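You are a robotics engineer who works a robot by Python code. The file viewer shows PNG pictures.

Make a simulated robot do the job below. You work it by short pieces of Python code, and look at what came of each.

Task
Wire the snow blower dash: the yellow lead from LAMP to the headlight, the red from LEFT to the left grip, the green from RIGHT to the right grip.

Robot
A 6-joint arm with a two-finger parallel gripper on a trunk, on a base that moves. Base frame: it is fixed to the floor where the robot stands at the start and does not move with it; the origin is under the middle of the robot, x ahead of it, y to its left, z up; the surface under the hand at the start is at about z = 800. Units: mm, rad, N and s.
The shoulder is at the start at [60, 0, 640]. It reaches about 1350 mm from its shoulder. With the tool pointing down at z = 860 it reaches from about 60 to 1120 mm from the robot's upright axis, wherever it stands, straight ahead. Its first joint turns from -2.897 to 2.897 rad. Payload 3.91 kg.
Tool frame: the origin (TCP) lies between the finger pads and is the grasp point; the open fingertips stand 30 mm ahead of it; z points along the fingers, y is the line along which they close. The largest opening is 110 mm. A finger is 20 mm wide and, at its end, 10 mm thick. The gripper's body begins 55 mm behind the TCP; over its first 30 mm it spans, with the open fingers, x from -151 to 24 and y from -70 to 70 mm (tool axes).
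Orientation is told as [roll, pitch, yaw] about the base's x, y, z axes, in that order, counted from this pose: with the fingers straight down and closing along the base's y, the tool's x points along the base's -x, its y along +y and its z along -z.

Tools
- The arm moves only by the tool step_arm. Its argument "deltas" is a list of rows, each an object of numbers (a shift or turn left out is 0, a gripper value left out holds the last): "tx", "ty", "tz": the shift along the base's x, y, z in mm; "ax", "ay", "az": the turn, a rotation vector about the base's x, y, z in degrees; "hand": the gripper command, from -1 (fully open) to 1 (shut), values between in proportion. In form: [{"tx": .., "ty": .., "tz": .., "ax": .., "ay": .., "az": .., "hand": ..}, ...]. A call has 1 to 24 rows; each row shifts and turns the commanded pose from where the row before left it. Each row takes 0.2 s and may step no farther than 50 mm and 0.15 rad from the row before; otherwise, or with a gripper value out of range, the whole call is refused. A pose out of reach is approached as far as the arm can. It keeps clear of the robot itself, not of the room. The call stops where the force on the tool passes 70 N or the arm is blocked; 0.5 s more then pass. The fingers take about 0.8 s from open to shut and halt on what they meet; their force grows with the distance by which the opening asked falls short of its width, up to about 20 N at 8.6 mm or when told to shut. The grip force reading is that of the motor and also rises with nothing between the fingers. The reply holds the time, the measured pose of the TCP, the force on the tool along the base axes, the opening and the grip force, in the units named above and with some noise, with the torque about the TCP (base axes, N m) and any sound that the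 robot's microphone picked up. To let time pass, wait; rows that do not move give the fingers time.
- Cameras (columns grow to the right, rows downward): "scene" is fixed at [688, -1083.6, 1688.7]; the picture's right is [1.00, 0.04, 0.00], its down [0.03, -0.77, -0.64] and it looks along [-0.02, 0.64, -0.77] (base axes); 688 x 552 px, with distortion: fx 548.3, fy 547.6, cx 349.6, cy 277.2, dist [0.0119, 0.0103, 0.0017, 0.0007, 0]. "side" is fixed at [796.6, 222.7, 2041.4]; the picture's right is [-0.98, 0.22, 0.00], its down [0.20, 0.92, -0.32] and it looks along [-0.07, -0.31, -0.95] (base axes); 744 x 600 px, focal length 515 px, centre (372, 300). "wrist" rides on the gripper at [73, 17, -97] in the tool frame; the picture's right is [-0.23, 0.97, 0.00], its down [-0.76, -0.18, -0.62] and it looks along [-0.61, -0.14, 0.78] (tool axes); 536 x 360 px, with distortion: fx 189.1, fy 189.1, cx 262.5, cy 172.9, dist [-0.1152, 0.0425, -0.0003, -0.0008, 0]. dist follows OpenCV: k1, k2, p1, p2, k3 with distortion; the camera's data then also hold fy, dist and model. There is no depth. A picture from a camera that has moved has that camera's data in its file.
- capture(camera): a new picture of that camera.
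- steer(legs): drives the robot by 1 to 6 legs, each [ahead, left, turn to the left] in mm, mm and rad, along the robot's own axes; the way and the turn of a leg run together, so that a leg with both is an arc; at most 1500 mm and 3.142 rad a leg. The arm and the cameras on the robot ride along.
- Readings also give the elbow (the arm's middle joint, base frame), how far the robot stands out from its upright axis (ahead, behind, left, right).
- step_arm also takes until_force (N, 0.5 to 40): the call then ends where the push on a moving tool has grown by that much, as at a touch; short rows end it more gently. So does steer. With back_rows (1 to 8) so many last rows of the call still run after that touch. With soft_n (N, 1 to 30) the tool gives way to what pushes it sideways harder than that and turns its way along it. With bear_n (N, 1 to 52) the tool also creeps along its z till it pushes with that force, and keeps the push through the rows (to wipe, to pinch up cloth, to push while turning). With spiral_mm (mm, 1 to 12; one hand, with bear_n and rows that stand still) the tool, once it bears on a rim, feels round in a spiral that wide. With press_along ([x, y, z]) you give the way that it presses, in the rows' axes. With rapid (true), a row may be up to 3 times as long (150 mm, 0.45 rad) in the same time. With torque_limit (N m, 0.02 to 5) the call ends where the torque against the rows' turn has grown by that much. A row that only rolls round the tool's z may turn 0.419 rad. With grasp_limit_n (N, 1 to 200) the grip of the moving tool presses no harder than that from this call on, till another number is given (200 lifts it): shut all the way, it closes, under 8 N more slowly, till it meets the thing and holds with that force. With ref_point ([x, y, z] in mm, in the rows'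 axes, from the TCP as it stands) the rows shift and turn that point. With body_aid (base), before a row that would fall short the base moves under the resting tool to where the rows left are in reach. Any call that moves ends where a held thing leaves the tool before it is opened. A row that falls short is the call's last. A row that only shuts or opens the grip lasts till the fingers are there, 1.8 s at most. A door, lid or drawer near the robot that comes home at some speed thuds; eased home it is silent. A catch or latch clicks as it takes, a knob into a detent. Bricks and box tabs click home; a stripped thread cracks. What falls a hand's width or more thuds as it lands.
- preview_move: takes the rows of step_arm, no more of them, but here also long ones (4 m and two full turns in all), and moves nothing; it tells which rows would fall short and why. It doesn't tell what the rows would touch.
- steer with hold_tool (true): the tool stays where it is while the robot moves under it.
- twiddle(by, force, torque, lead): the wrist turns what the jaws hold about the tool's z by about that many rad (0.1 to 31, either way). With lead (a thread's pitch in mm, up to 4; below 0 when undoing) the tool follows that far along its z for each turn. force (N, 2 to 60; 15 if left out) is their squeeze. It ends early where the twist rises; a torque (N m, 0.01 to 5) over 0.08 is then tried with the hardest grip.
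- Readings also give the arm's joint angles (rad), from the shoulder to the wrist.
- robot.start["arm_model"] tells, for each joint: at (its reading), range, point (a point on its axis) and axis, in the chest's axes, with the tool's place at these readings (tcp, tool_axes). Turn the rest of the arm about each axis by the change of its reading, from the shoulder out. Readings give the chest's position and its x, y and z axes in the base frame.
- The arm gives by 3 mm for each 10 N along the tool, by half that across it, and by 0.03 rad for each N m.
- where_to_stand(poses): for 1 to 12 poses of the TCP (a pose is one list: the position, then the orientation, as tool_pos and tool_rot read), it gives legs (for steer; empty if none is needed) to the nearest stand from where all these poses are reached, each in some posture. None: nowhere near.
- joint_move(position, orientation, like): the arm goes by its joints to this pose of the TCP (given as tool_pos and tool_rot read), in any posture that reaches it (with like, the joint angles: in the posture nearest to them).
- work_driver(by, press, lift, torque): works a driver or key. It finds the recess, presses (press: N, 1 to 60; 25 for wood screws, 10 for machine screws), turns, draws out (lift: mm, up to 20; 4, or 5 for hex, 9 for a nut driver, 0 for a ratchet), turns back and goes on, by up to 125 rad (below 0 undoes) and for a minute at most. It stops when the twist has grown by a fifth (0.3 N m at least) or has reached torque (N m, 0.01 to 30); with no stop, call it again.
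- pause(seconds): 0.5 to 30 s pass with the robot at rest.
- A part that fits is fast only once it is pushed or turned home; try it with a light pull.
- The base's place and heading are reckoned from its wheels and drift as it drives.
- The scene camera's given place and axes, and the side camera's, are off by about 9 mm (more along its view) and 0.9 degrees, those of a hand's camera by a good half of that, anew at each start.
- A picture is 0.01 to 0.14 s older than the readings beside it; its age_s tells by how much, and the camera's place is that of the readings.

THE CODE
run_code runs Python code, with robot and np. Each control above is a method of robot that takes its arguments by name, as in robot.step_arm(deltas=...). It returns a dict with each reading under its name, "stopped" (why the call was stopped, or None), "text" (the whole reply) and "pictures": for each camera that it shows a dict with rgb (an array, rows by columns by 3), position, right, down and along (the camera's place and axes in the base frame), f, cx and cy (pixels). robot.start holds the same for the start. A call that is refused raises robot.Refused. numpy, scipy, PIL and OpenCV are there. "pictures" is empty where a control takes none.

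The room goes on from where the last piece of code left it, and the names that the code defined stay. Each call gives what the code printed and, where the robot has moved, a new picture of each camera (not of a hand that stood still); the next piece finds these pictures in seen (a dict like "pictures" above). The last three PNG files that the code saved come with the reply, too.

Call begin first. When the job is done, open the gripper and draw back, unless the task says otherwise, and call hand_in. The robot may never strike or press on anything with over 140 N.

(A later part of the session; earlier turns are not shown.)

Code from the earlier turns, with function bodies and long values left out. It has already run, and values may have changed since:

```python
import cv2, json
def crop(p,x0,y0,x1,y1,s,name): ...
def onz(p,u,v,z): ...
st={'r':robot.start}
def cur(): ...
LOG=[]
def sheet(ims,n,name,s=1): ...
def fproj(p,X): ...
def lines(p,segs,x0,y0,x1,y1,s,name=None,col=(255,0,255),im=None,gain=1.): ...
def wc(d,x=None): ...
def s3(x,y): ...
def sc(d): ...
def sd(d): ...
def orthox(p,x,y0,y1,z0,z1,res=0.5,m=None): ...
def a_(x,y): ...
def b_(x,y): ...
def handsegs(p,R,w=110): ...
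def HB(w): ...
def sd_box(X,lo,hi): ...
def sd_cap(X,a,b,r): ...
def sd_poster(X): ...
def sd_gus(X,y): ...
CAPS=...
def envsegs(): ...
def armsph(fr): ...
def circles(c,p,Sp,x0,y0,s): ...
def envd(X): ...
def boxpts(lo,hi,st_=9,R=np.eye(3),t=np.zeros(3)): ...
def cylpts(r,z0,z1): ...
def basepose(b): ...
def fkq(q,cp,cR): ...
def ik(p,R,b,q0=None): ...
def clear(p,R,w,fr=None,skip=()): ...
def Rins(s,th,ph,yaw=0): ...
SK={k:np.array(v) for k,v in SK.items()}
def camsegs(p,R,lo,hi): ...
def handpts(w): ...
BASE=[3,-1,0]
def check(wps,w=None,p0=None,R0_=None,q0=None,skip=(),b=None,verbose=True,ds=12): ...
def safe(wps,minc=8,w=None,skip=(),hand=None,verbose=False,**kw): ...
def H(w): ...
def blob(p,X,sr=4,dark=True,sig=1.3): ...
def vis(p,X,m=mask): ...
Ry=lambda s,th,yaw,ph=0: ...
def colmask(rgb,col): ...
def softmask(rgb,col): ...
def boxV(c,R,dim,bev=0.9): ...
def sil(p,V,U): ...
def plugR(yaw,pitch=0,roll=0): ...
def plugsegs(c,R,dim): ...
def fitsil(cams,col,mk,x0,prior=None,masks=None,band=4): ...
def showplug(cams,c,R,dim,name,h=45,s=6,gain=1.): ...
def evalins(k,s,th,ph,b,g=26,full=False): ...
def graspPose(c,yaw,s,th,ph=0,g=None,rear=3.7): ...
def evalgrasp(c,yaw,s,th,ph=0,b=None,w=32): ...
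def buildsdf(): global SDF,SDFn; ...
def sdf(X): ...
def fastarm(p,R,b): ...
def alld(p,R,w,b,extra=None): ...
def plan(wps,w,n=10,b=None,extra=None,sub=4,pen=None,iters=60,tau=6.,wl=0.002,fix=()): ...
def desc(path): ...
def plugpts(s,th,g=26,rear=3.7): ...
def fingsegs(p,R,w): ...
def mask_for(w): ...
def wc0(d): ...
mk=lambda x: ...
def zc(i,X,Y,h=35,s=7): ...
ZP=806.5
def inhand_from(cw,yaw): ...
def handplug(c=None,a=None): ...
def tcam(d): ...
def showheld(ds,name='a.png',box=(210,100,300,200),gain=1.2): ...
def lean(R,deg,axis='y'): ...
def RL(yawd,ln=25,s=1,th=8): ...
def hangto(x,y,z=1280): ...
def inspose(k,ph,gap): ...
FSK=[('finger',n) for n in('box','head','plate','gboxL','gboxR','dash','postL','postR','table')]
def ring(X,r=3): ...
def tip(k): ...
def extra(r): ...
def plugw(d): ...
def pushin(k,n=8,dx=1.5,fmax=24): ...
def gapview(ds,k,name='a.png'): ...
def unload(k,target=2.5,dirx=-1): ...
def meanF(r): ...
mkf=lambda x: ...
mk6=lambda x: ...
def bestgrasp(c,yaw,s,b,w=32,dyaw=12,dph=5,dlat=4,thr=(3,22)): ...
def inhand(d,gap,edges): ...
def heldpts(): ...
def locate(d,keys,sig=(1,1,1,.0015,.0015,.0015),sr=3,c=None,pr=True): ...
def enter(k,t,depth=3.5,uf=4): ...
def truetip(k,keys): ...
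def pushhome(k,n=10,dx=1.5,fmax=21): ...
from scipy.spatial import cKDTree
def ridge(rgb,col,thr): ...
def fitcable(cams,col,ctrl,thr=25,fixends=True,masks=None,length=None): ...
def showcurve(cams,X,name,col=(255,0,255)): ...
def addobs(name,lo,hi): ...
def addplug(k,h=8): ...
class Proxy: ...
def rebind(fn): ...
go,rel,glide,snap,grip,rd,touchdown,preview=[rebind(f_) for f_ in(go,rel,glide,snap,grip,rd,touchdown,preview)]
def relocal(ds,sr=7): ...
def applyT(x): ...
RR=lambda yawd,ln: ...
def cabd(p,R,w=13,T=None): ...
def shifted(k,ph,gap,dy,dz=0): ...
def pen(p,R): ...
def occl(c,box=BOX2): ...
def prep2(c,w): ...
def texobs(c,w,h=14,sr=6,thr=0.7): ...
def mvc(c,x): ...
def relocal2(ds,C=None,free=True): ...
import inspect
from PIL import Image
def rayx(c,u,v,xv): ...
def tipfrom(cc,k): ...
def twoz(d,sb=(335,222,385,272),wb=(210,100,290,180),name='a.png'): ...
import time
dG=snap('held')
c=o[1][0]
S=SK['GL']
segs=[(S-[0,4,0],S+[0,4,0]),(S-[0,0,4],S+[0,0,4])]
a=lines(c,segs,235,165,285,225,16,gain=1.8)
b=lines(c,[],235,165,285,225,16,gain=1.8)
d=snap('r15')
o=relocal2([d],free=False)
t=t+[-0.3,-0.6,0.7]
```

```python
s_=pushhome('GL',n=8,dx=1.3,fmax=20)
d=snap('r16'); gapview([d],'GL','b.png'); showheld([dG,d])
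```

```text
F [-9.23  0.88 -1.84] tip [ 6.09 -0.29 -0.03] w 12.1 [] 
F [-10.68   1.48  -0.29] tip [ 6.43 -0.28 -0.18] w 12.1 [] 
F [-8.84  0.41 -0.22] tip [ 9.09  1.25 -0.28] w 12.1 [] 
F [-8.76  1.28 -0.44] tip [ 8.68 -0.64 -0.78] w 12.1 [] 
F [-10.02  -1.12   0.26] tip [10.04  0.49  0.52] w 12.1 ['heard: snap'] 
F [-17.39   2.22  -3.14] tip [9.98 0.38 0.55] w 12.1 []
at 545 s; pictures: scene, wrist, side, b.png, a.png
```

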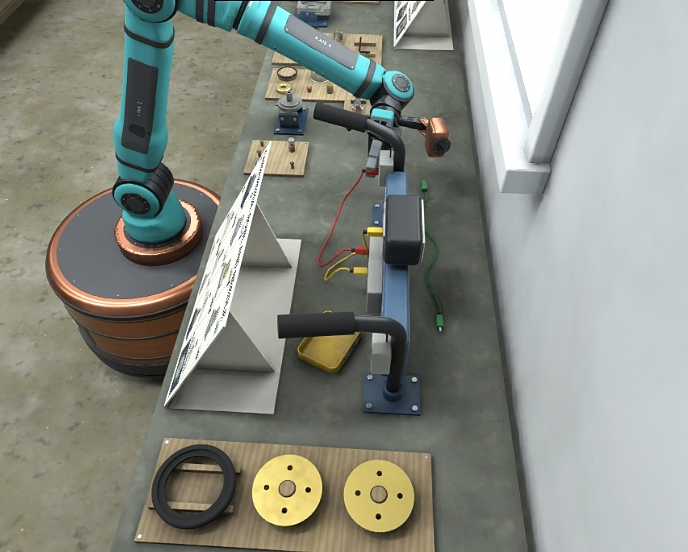

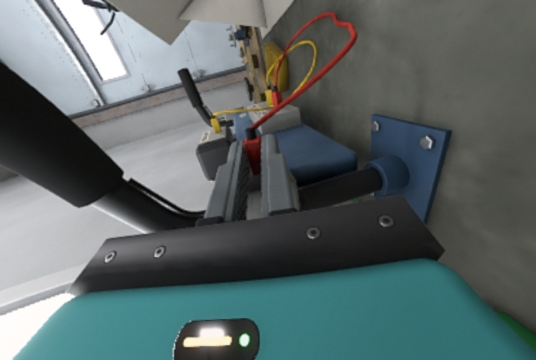

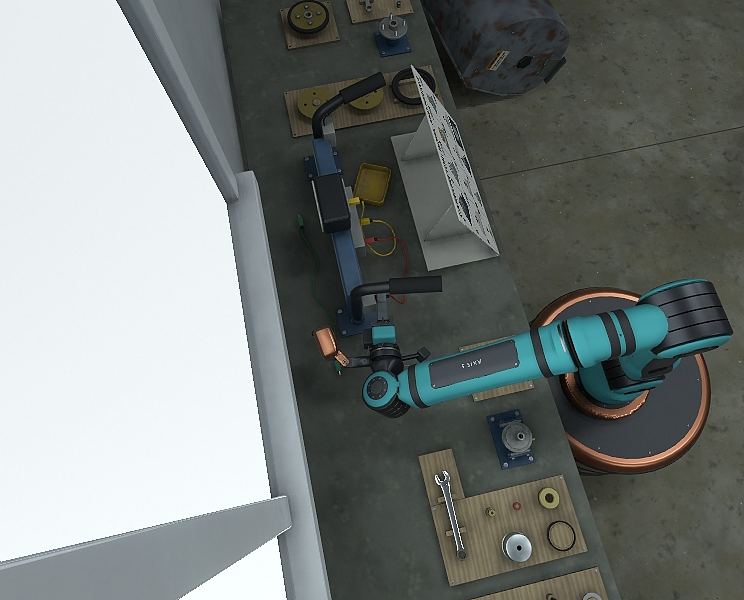

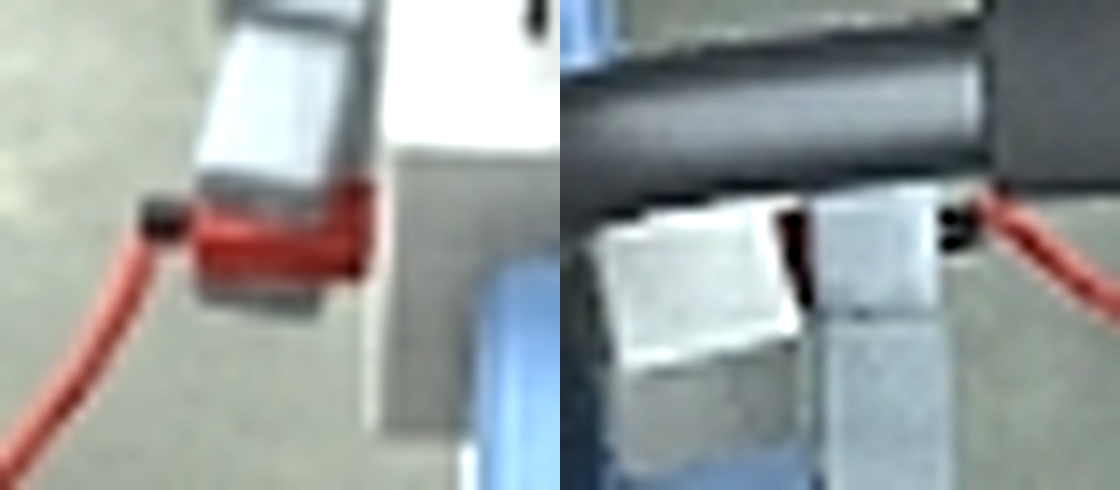

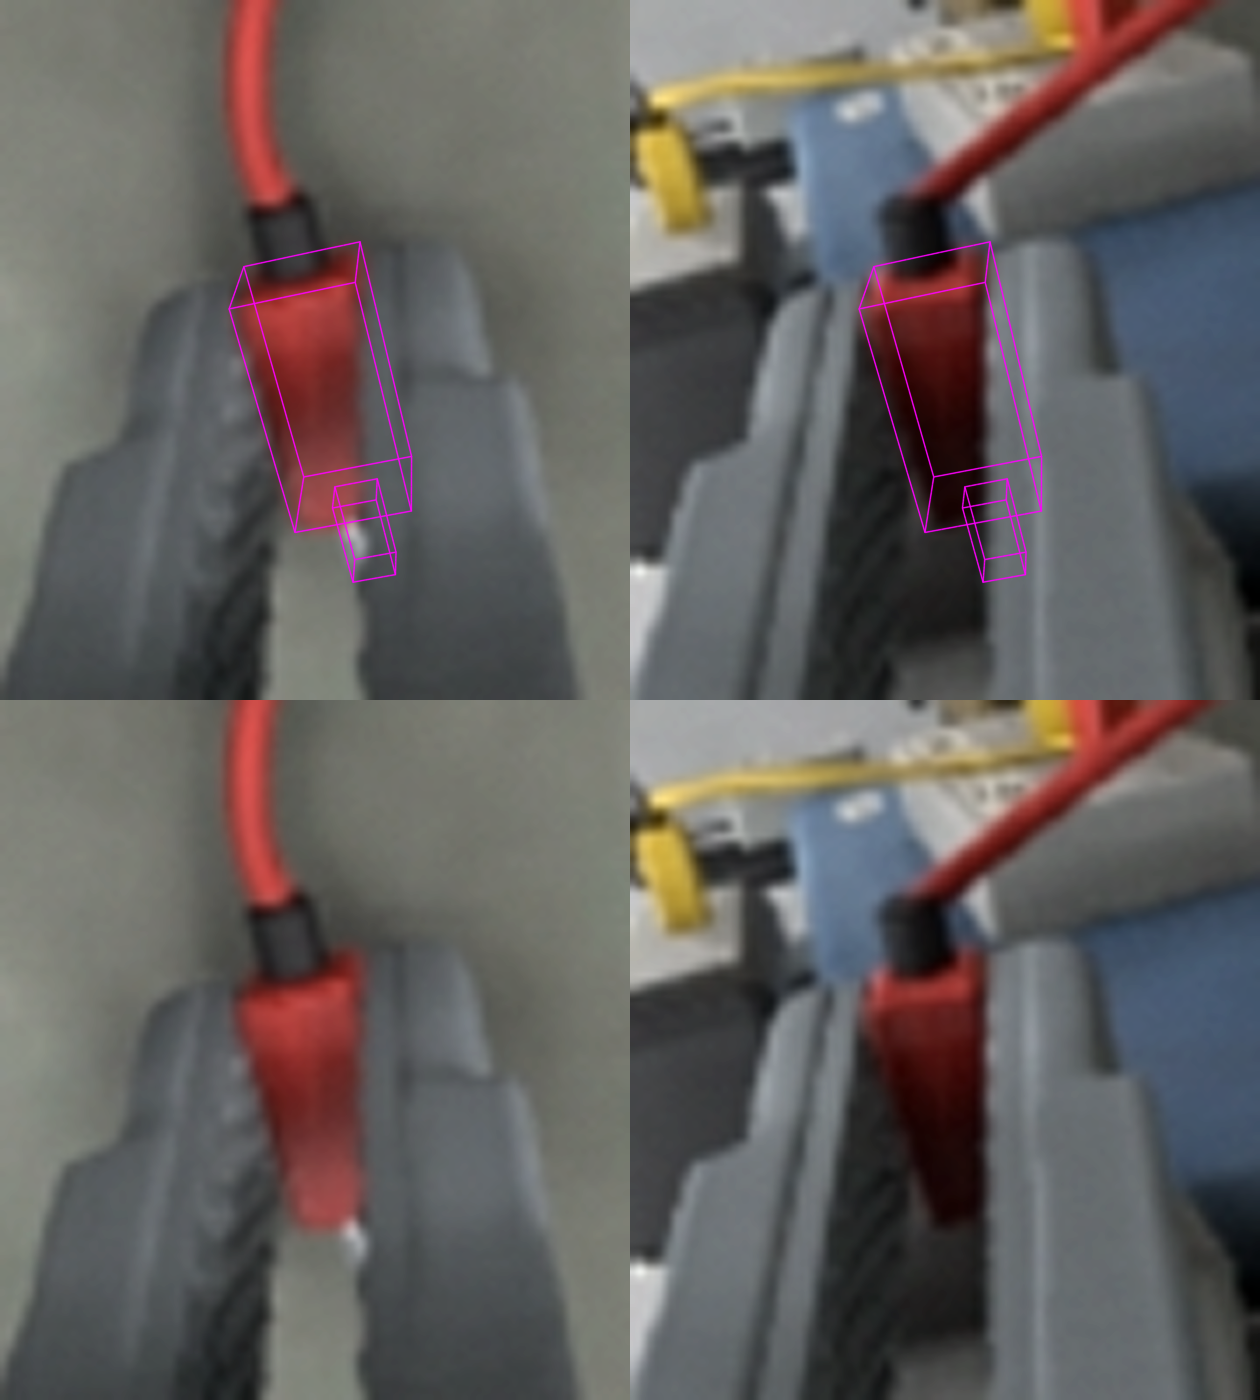

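```python
unload('GL',3)
rel(dx=0.8,n=2,still=3); print(tip('GL'))
t=tip('GL')
if t[0]>8.5:
    grip(26)
    p,R=cur(); glide(p-R[:,2]*30+[-3,0,0],R)
    addplug('GL')
d=snap('r17'); gapview([d],'GL','b.png')
```

```text
>> ['mean force: [-5.52, 0.49, -2.97]']
dx -3 tip [9.96 0.31 0.64]
  >> ['mean force: [4.69, -2.34, 1.1]']
dx -1.55 tip [10.06  0.46  0.59]
t 548.7 pos [694.31, -119.6, 939.1] rot [-1.367, 0.033, -0.1645] F [1.9, -1.6, 1.0] T [-0.01, -0.05, 0.03] w 12.1 gf 19.9 stop None {}
[9.99 0.41 0.53]
t 550.1 pos [694.51, -119.71, 936.7] rot [-1.367, 0.033, -0.1645] F [-0.9, -0.4, -0.5] T [-0.01, -0.01, 0.01] w 25.9 gf 0.1 stop None {}
t 552.3 pos [696.96, -90.63, 943.5] rot [-1.367, 0.033, -0.1645] F [-0.1, 0.1, -0.5] T [0.0, 0.03, 0.0] w 25.9 gf 0.0 stop None {}
at 553 s; pictures: scene, wrist, side, b.png
```

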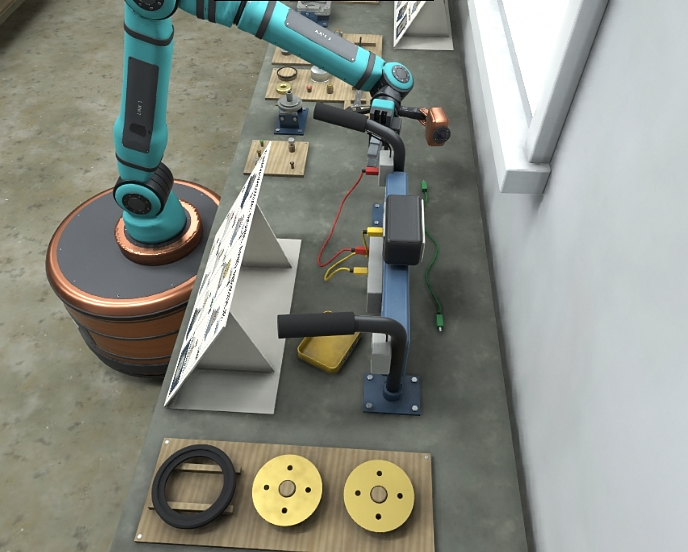

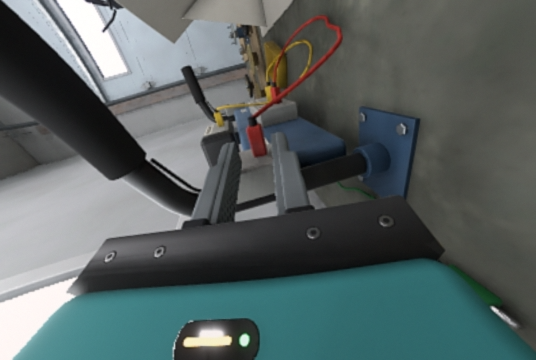

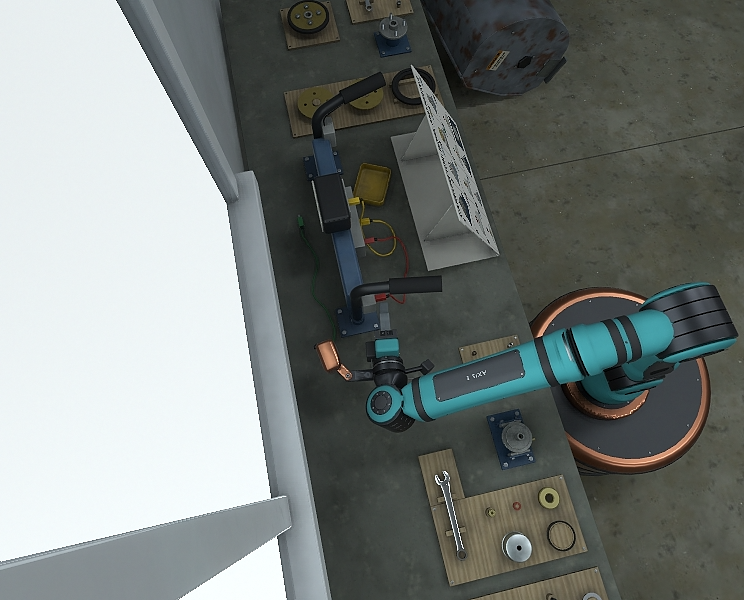

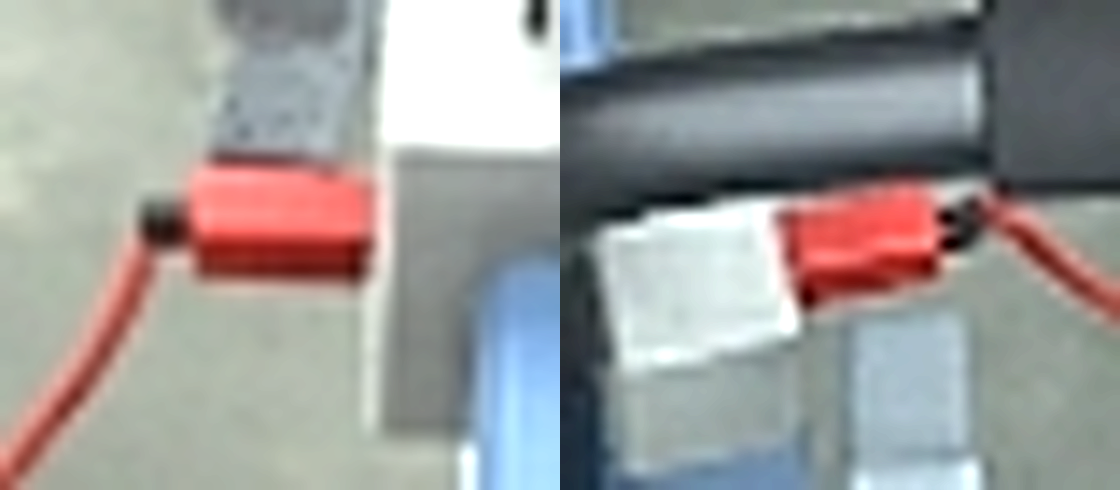

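```python
d17=d
p,R=cur()
wps=[(p+[-10,70,15],R)]
r=safe(wps,step=12,skip=FSK)
d18=snap('r18')
crop(sc(d18),300,155,400,295,7,'a.png'); crop(sd(d18),350,205,440,320,8,'b.png')
```

```text
min clearance (25.8, 'finger', 'plugGL', np.float64(0.14))
t 554.7 pos [687.17, -18.54, 958.7] rot [-1.369, 0.033, -0.1645] F [0.4, 0.5, 1.1] T [0.01, 0.01, 0.0] w 25.9 gf 0.0 stop None {}
at 555 s; pictures: scene, wrist, side, a.png, b.png
```

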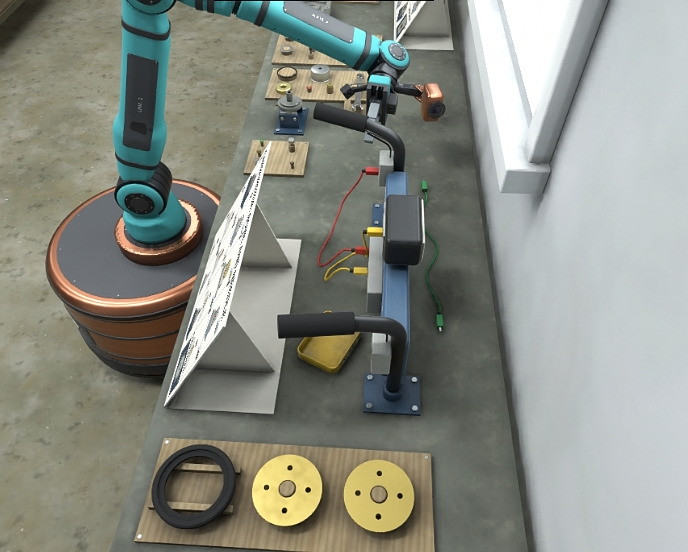

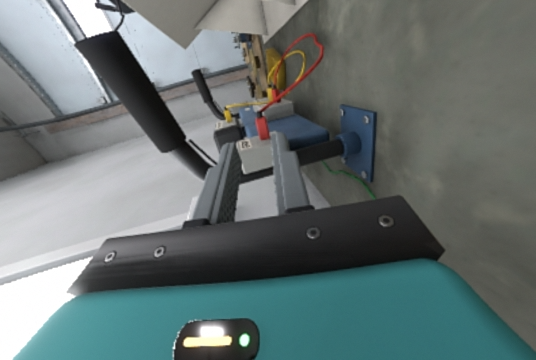

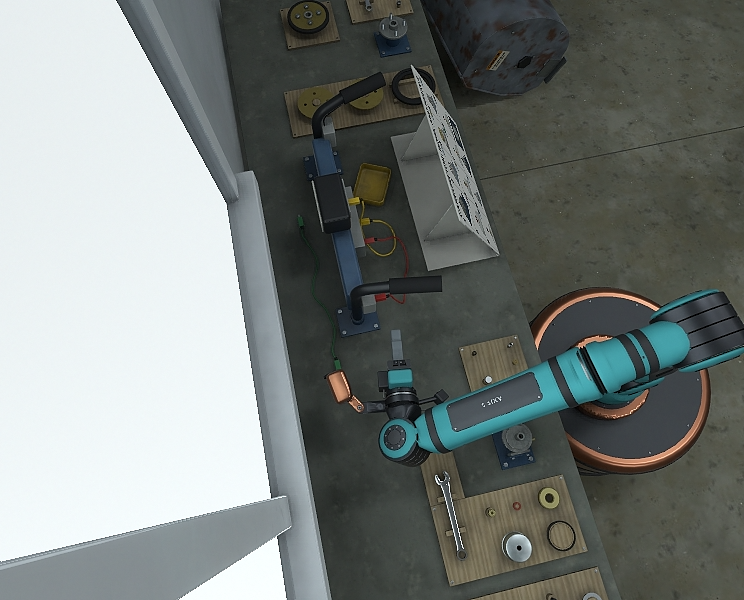

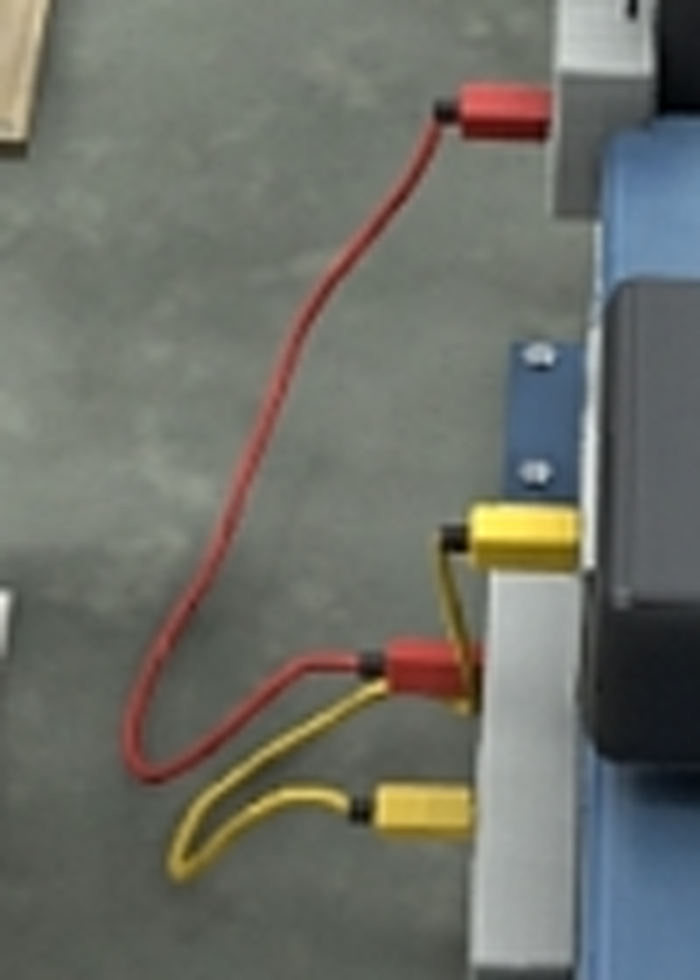

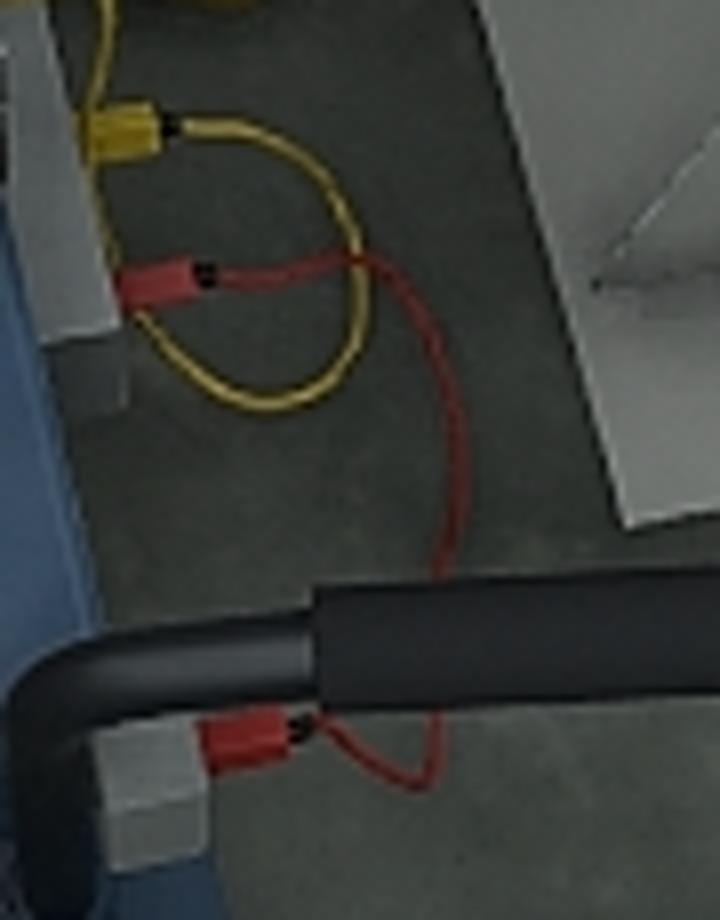

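```python
cams=[sc(d18),sd(d18),wc(d18),wc(d17),wc(d)]
cams=cams[:4]
ctrl=[SK['GL']-[34.5,0,0],(650,-135,900),(625,-132,850),(605,-160,812),(592,-210,803),(580,-265,803),(585,-305,815),(615,-316,850),SK['LEFT']-[34.5,0,0]]
RC=fitcable(cams,'r',ctrl)
print(RC[::5].round(0))
showcurve(cams[:3],RC,'a.png',col=(0,255,255))
ctrl=[SK['HEAD']-[34.5,0,0],(686,-358,935),(689,-335,885),(675,-305,855),(640,-283,835),(608,-305,808),(605,-345,812),(625,-368,850),SK['LAMP']-[34.5,0,0]]
YC=fitcable(cams,'y',ctrl); YT=cKDTree(YC)
print(YC[::5].round(0))
showcurve(cams[:3],YC,'b.png')
```

```text
length 373.0
[[ 671. -145.  933.]
 [ 665. -150.  911.]
 [ 655. -148.  890.]
 [ 645. -145.  871.]
 [ 636. -145.  857.]
 [ 630. -150.  847.]
 [ 626. -159.  839.]
 [ 624. -171.  832.]
 [ 618. -190.  823.]
 [ 605. -219.  814.]
 [ 593. -253.  808.]
 [ 587. -288.  807.]
 [ 590. -313.  814.]
 [ 601. -323.  828.]
 [ 618. -323.  847.]
 [ 639. -319.  862.]]
length 374.0
[[ 681. -373.  980.]
 [ 681. -364.  957.]
 [ 686. -362.  934.]
 [ 690. -360.  912.]
 [ 689. -351.  891.]
 [ 678. -333.  873.]
 [ 666. -312.  855.]
 [ 658. -297.  835.]
 [ 647. -292.  818.]
 [ 629. -298.  808.]
 [ 613. -313.  804.]
 [ 605. -335.  806.]
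 [ 606. -353.  816.]
 [ 614. -362.  834.]
 [ 626. -364.  853.]
 [ 643. -367.  867.]]
at 555 s; pictures: a.png, b.png
```

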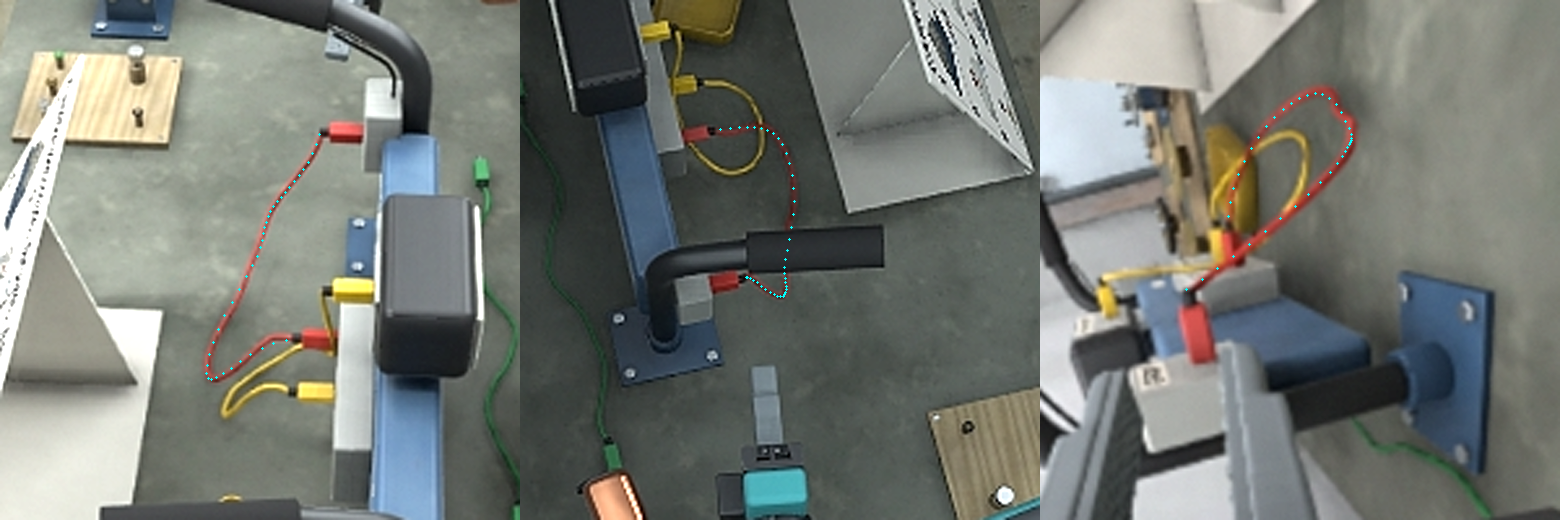

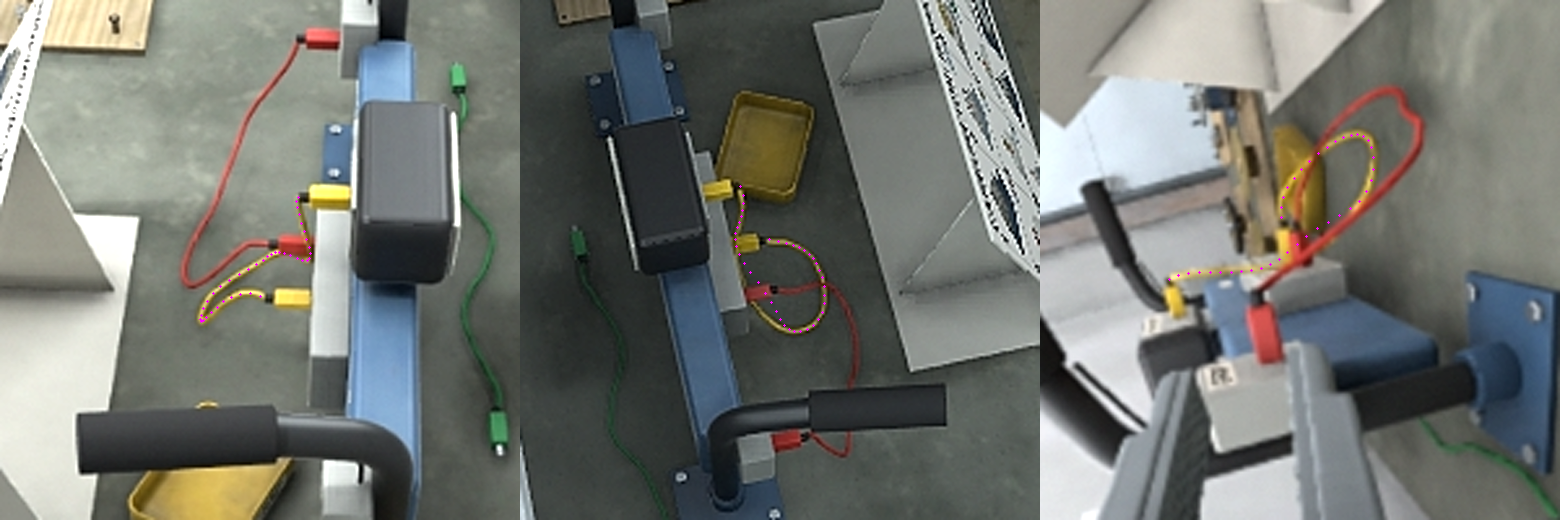

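```python
def rect(c,org,eu,ev,W,H,s=12):
    U,V=np.meshgrid(np.arange(W*s)/s,np.arange(H*s)/s); X=np.array(org)+U[...,None]*np.array(eu)+V[...,None]*np.array(ev)
    uv=fproj(c,X.reshape(-1,3)).reshape(H*s,W*s,2).astype(np.float32)
    return cv2.remap(c['rgb'],uv[...,0],uv[...,1],cv2.INTER_CUBIC)
a=rect(wc(d18),[706,-112,980],[0,-1,0],[0,0,-1],66,76,10)
Image.fromarray(a).save('a.png')
crop(wc(d18),225,115,295,185,12,'b.png')
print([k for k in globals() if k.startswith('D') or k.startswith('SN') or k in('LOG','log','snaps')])
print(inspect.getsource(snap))
```

```text
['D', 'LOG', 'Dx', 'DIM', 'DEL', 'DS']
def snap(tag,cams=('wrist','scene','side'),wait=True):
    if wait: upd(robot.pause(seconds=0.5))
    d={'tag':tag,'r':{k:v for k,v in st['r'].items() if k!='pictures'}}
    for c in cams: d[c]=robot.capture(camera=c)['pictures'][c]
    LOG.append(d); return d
at 555 s; pictures: a.png, b.png
```

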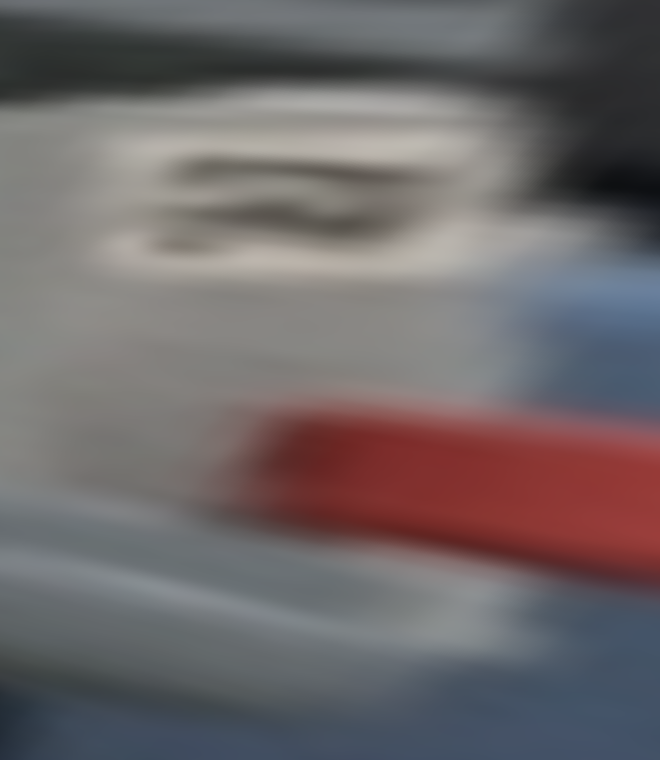

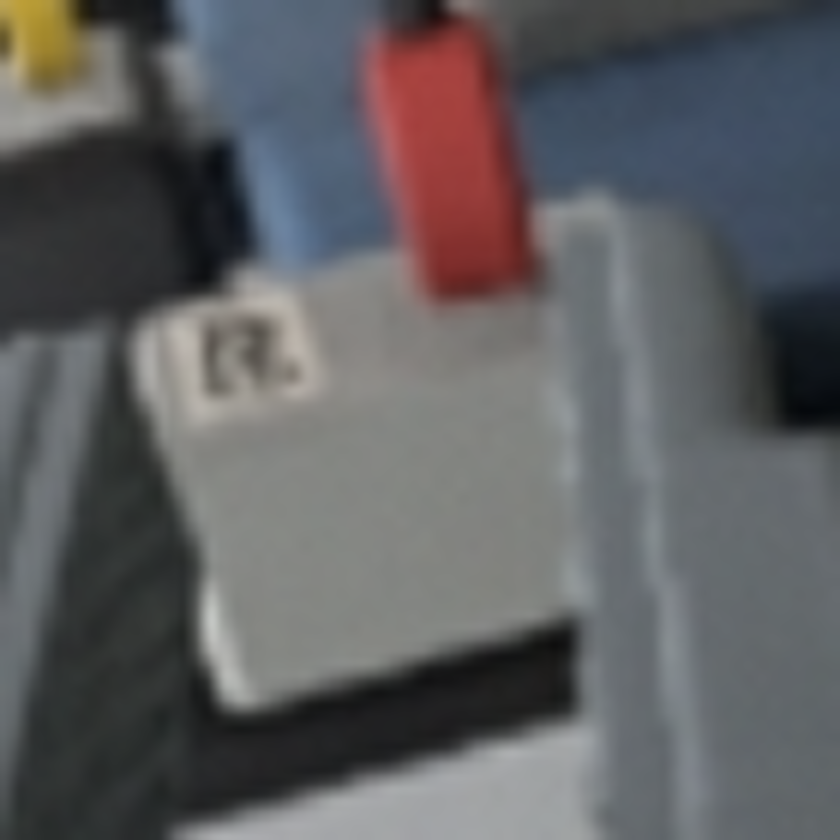

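```python
def bestviews(X,n=2):
    o=[]
    for i,dd in enumerate(LOG):
        if 'wrist' not in dd: continue
        try: c=wc(dd)
        except Exception: continue
        if not vis(c,X,mask_for(dd['r']['gripper_width'])): continue
        v=X-c['position']
        if v[0]<=5 or v@c['along']<20: continue
        P=fproj(c,np.array([X,X+[0,1,0],X+[0,0,1]])); J=np.array([P[1]-P[0],P[2]-P[0]]); o.append((np.linalg.svd(J)[1].min(),i))
    return sorted(o)[::-1][:n]
ims=[]
for k,dz in(('GL',25),('GR',25),('LEFT',25),('LAMP',25),('RIGHT',25)):
    X=SK[k]+[0,0,dz]; bv=bestviews(X,3); print(k,bv)
    for s_,i in bv: ims.append(rect(wc(LOG[i]),X+[0,33,20],[0,-1,0],[0,0,-1],66,56,6))
sheet(ims,3,'a.png')
```

```text
GL [(np.float64(0.7796054280039934), 24), (np.float64(0.7795315186613475), 25), (np.float64(0.7422637073139494), 53)]
GR [(np.float64(0.48918020914726645), 27), (np.float64(0.4528458641786627), 24), (np.float64(0.4265677609905011), 60)]
LEFT [(np.float64(0.6770818683929059), 52), (np.float64(0.5956013285306784), 24), (np.float64(0.5654035650349), 25)]
LAMP [(np.float64(0.8847223462616479), 52), (np.float64(0.5817292251712058), 24), (np.float64(0.5797536312537077), 26)]
RIGHT [(np.float64(1.0854408892814502), 52), (np.float64(0.5928072138352684), 26), (np.float64(0.5343960613701908), 24)]
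at 555 s; pictures: a.png
```

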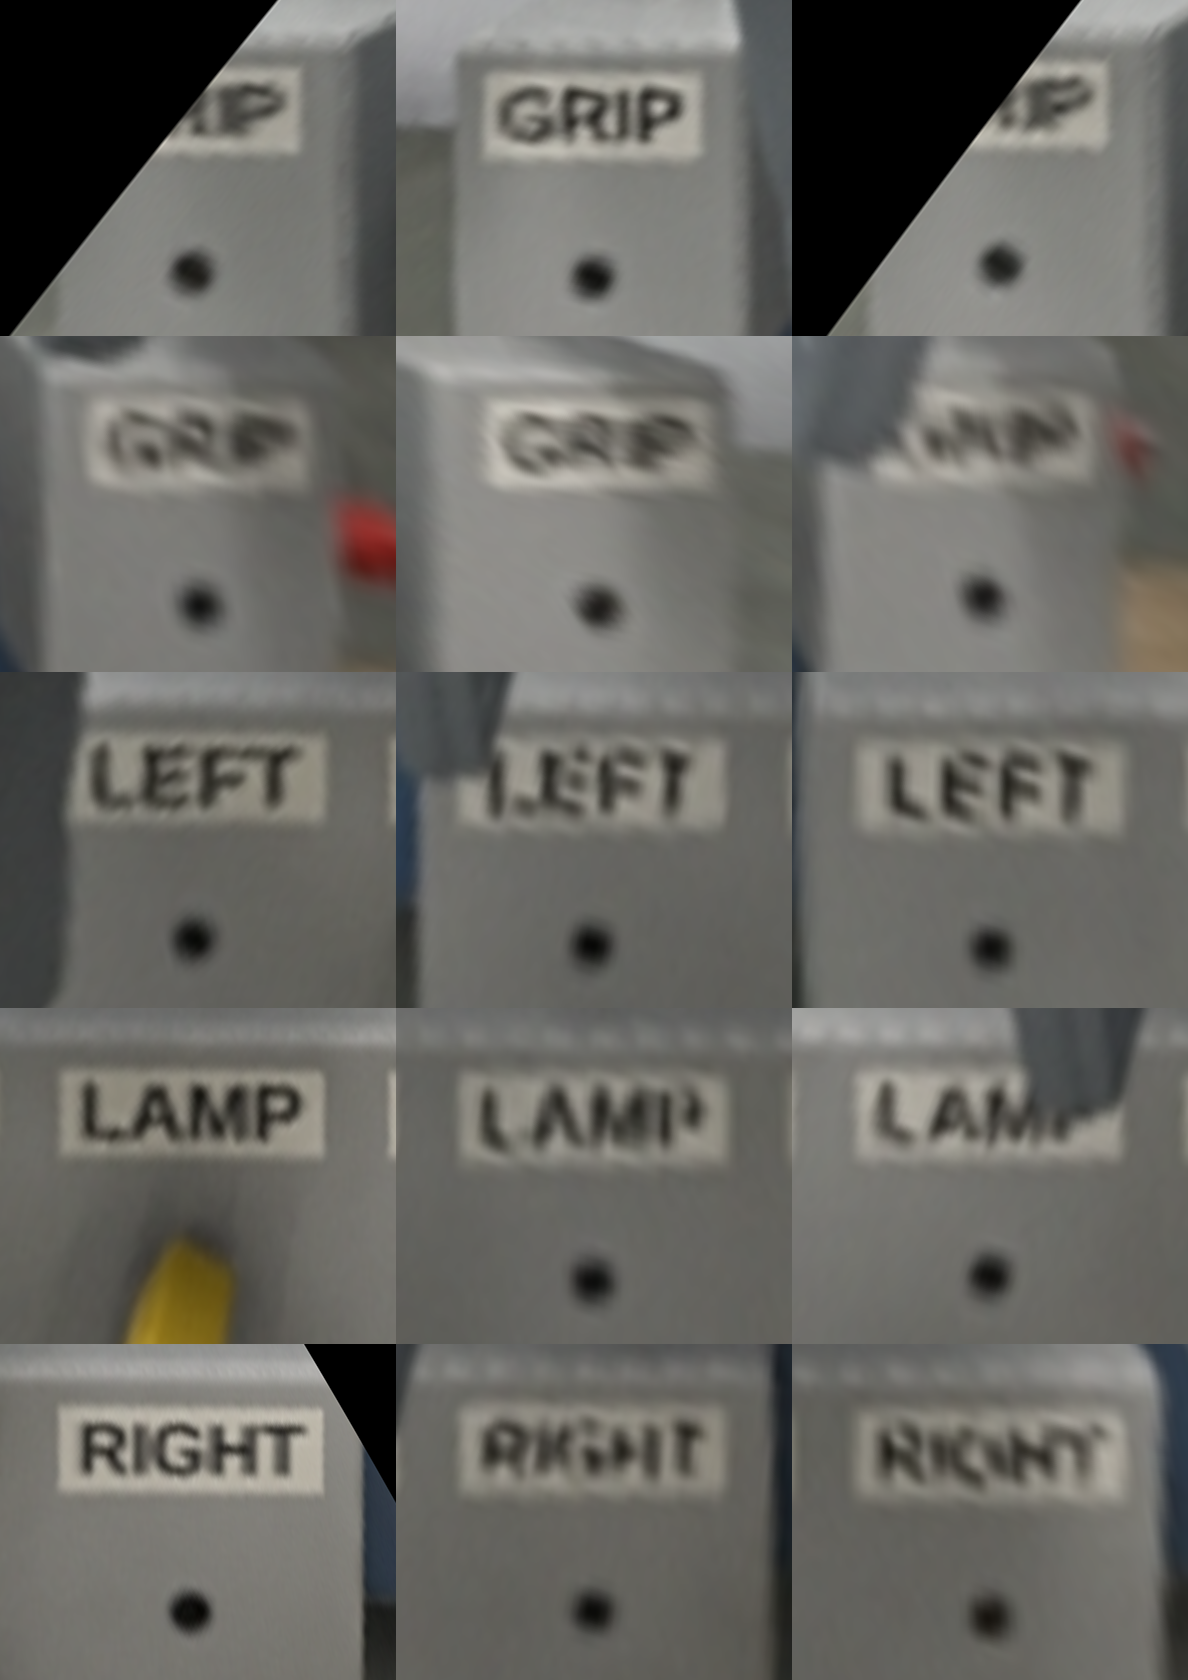

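```python
print(CAPS)
CT=cKDTree(np.vstack([YC,RC]))
RT=cKDTree(RC)
def cabclear(p,R,w=32): 
    X=handpts(w)[0]@R.T+p; return CT.query(X)[0].min()-2.3
t0=time.time()
res={}
xs=np.arange(560,681,15); ys=np.arange(-300,-89,15)
for yawd in (60,90,120):
  for s in (-1,1):
    M=np.full((len(ys),len(xs)),-99.); M2=M.copy(); TH=M.copy()
    for i,y in enumerate(ys):
        for j,xx in enumerate(xs):
            for th in (0,5,10,15,20):
                p,R=graspPose([xx,y,ZP],np.radians(yawd),s,th); v=alld(p,R,26,BASE).min()
                if v>M[i,j]: M[i,j]=v; M2[i,j]=cabclear(p,R,26); TH[i,j]=th
    res[(yawd,s)]=(M,M2,TH)
    print('yaw',yawd,'s',s); print('     ',''.join(f'{v:10d}' for v in xs))
    for i,y in enumerate(ys):
        if M[i].max()>3: print(y,''.join((f'{M[i,j]:4.0f}/{M2[i,j]:2.0f}/{TH[i,j]:2.0f}' if M[i,j]>3 else '         .') for j in range(len(xs))))
print(time.time()-t0)
```

```text
{'postL': (array([ 744.4, -145.3,  800.6]), array([ 744.4, -145.3, 1000.6]), 12), 'postR': (array([ 743.4, -600.3,  800.6]), array([ 743.4, -600.3, 1000.6]), 12), 'bendL': (array([ 744.4, -145.3, 1000.6]), array([ 713.4, -139.3, 1035.6]), 13), 'bendR': (array([ 743.4, -600.3, 1000.6]), array([ 712.4, -606.3, 1033.6]), 13), 'tubeL': (array([ 713.4, -139.3, 1035.6]), array([ 668.4, -129.3, 1041.6]), 13), 'tubeR': (array([ 712.4, -606.3, 1033.6]), array([ 666.4, -616.3, 1039.6]), 13), 'gripL': (array([ 666.4, -129.3, 1041.6]), array([ 576.4, -108.3, 1053.6]), 17), 'gripR': (array([ 664.4, -616.3, 1039.6]), array([ 575.4, -636.3, 1050.6]), 17)}
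yaw 60 s -1
             560       575       590       605       620       635       650       665       680
-210          .   6/ 5/ 0         .         .         .         .         .         .         .
-180          .   4/14/ 5         .   7/ 0/10   6/ 7/10         .         .         .         .
-165          .         .   5/ 5/10         .   7/ 1/15         .         .         .         .
-150          .         .   6/ 9/15   7/ 0/15   3/-0/15   8/ 3/20         .         .         .
-135          .         .         .   9/ 1/20   9/ 0/20   6/ 3/20         .         .         .
yaw 60 s 1
             560       575       590       605       620       635       650       665       680
-255          .         .         .         .         .   7/10/ 0         .         .         .
-240          .         .         .         .   8/-1/ 0   5/ 9/ 0         .         .         .
-225          .         .         .         .         .   6/ 4/ 5         .         .         .
-165          .         .         .         .         .         .   5/ 1/20         .         .
-150          .         .         .   7/ 0/15   3/-0/15   6/ 7/20   6/ 1/20         .         .
-135          .         .         .   9/ 1/20   9/ 0/20   6/ 6/20         .         .         .
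yaw 90 s -1
             560       575       590       605       620       635       650       665       680
-240          .         .         .         .   9/-1/ 0         .         .         .         .
-225          .         .         .   9/ 3/ 0  17/-1/ 0  13/ 5/ 0   5/10/ 0         .         .
-210          .   6/ 3/ 0  10/ 0/ 0   6/ 3/ 0  15/ 0/ 5  18/ 0/ 5   9/10/ 5         .         .
-195          .         .   9/ 0/ 5  11/-2/ 5  11/ 0/10  18/-1/10  11/ 5/10         .         .
-180    4/24/ 5   4/11/ 5   5/ 1/10  12/-1/10  13/ 6/10  15/ 0/15  11/ 0/15         .         .
-165    5/29/10   9/15/10   5/ 1/10   9/ 0/15  18/ 6/15  11/-1/20   9/-0/20         .         .
-150          .   7/17/15  11/ 4/15   7/ 0/15  14/ 4/20   9/ 0/20         .         .         .
-135    4/28/15   5/16/20  10/ 4/20   5/-0/20   3/-0/20   3/ 0/20         .         .         .
-120   10/27/20   6/14/20         .         .         .         .         .         .         .
yaw 90 s 1
             560       575       590       605       620       635       650       665       680
-255          .         .         .         .         .   6/ 6/ 0   3/-0/ 0         .         .
-240          .         .         .         .   6/-1/ 0         .         .         .         .
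-225          .         .         .   9/ 3/ 0   6/-1/ 0         .         .         .         .
-210          .   6/ 3/ 0  10/ 0/ 0   6/ 3/ 0         .         .         .         .         .
-195          .         .   9/ 0/ 5  11/-2/ 5         .         .         .         .         .
-180    4/24/ 5   4/11/ 5   5/ 1/10  12/-1/10         .         .         .         .         .
-165    5/20/10   9/10/10   5/ 1/10   9/-0/15         .         .         .         .         .
-150          .   7/ 1/15  11/ 1/15   7/-1/15         .         .         .         .         .
-135    4/19/15   5/ 7/20  10/ 1/20   5/-0/20         .         .         .         .         .
-120   10/21/20   6/14/20         .         .         .         .         .         .         .
yaw 120 s -1
             560       575       590       605       620       635       650       665       680
-270          .         .         .         .         .         .   6/-1/ 0         .         .
-255          .         .         .         .         .   8/12/ 0   6/ 7/ 0         .         .
-240          .         .         .         .  10/ 1/ 0  17/14/ 0   6/20/ 0         .         .
-225          .         .   3/-1/ 0  10/-1/ 0  16/ 1/ 0  15/ 9/ 5   6/23/ 0         .         .
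-210          .   8/ 4/ 0   9/-0/ 0  15/ 1/ 5  16/-2/10  13/ 4/ 5         .         .         .
-195    4/21/ 5  10/ 8/ 5  10/-1/10  17/-1/10  15/-1/15   9/-0/10         .         .         .
-180    6/25/10  12/11/10  14/-1/15  14/-2/20  10/ 0/20         .         .         .         .
-165    9/25/15  13/12/15  14/-0/20         .         .         .         .         .         .
-150   12/16/20  13/ 6/20   7/-0/20         .         .         .         .         .         .
yaw 120 s 1
             560       575       590       605       620       635       650       665       680
-210          .   5/ 4/ 0         .         .         .         .         .         .         .
24.933640480041504
at 555 s; pictures: none, as the robot has not moved
```

```python
cd=sd(d18); cs=sc(d18)
for uv in [(470,95),(490,96),(515,92),(540,80),(560,62)]: print(uv,onz(cd,*uv,0).round(0))
for uv in [(500,62),(545,62),(570,35),(465,85)]: print(uv,[onz(cd,*uv,z).round(0) for z in (300,600)])
print({k:v for k,v in st['r'].items() if k not in('pictures','text')})
crop(cd,380,0,620,140,5,'a.png'); crop(cs,130,300,520,552,3,'b.png')
```

```text
(470, 95) [  -53. -1355.     0.]
(490, 96) [ -145. -1328.    -0.]
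(515, 92) [ -270. -1324.     0.]
(540, 80) [ -411. -1366.     0.]
(560, 62) [ -543. -1448.     0.]
(500, 62) [array([  -99., -1259.,   300.]), array([   55., -1005.,   600.])]
(545, 62) [array([ -284., -1217.,   300.]), array([ -98., -970.,  600.])]
(570, 35) [array([ -436., -1331.,   300.]), array([ -224., -1065.,   600.])]
(465, 85) [array([   78., -1177.,   300.]), array([ 202., -937.,  600.])]
{'stopped': None, 'time_s': 555.2, 'tool_pos': [687.17, -18.44, 958.8], 'tool_rot': [-1.367, 0.033, -0.1645], 'contact_force': [0.0, 0.0, 0.6], 'mean force': [-0.12, 0.07, -0.03], 'wrist_torque': [-0.02, 0.01, 0.02], 'gripper_width': 25.9, 'grip_force': 0.1, 'joint angles': [-0.086, 0.215, 0.0, 1.822, -1.262, 1.716, 0.489], 'elbow': [205.2, 130.5, 1207.4], 'robot x, y, heading': [-24.5, 104.9, 0.027], 'stands out': [868.0, 305.0, 305.0, 305.0], 'chest position': [np.float64(41.516765558529684), np.float64(107.73291568309791), np.float64(638.6)], 'chest axes': [[0.9998801214637388, 0.01703181439717186, -0.0039], [-0.017031814397171864, 0.9998801214637387, -0.0001], [0.0039015540713252107, 0.0001669605597908624, 1.0]]}
at 555 s; pictures: a.png, b.png
```

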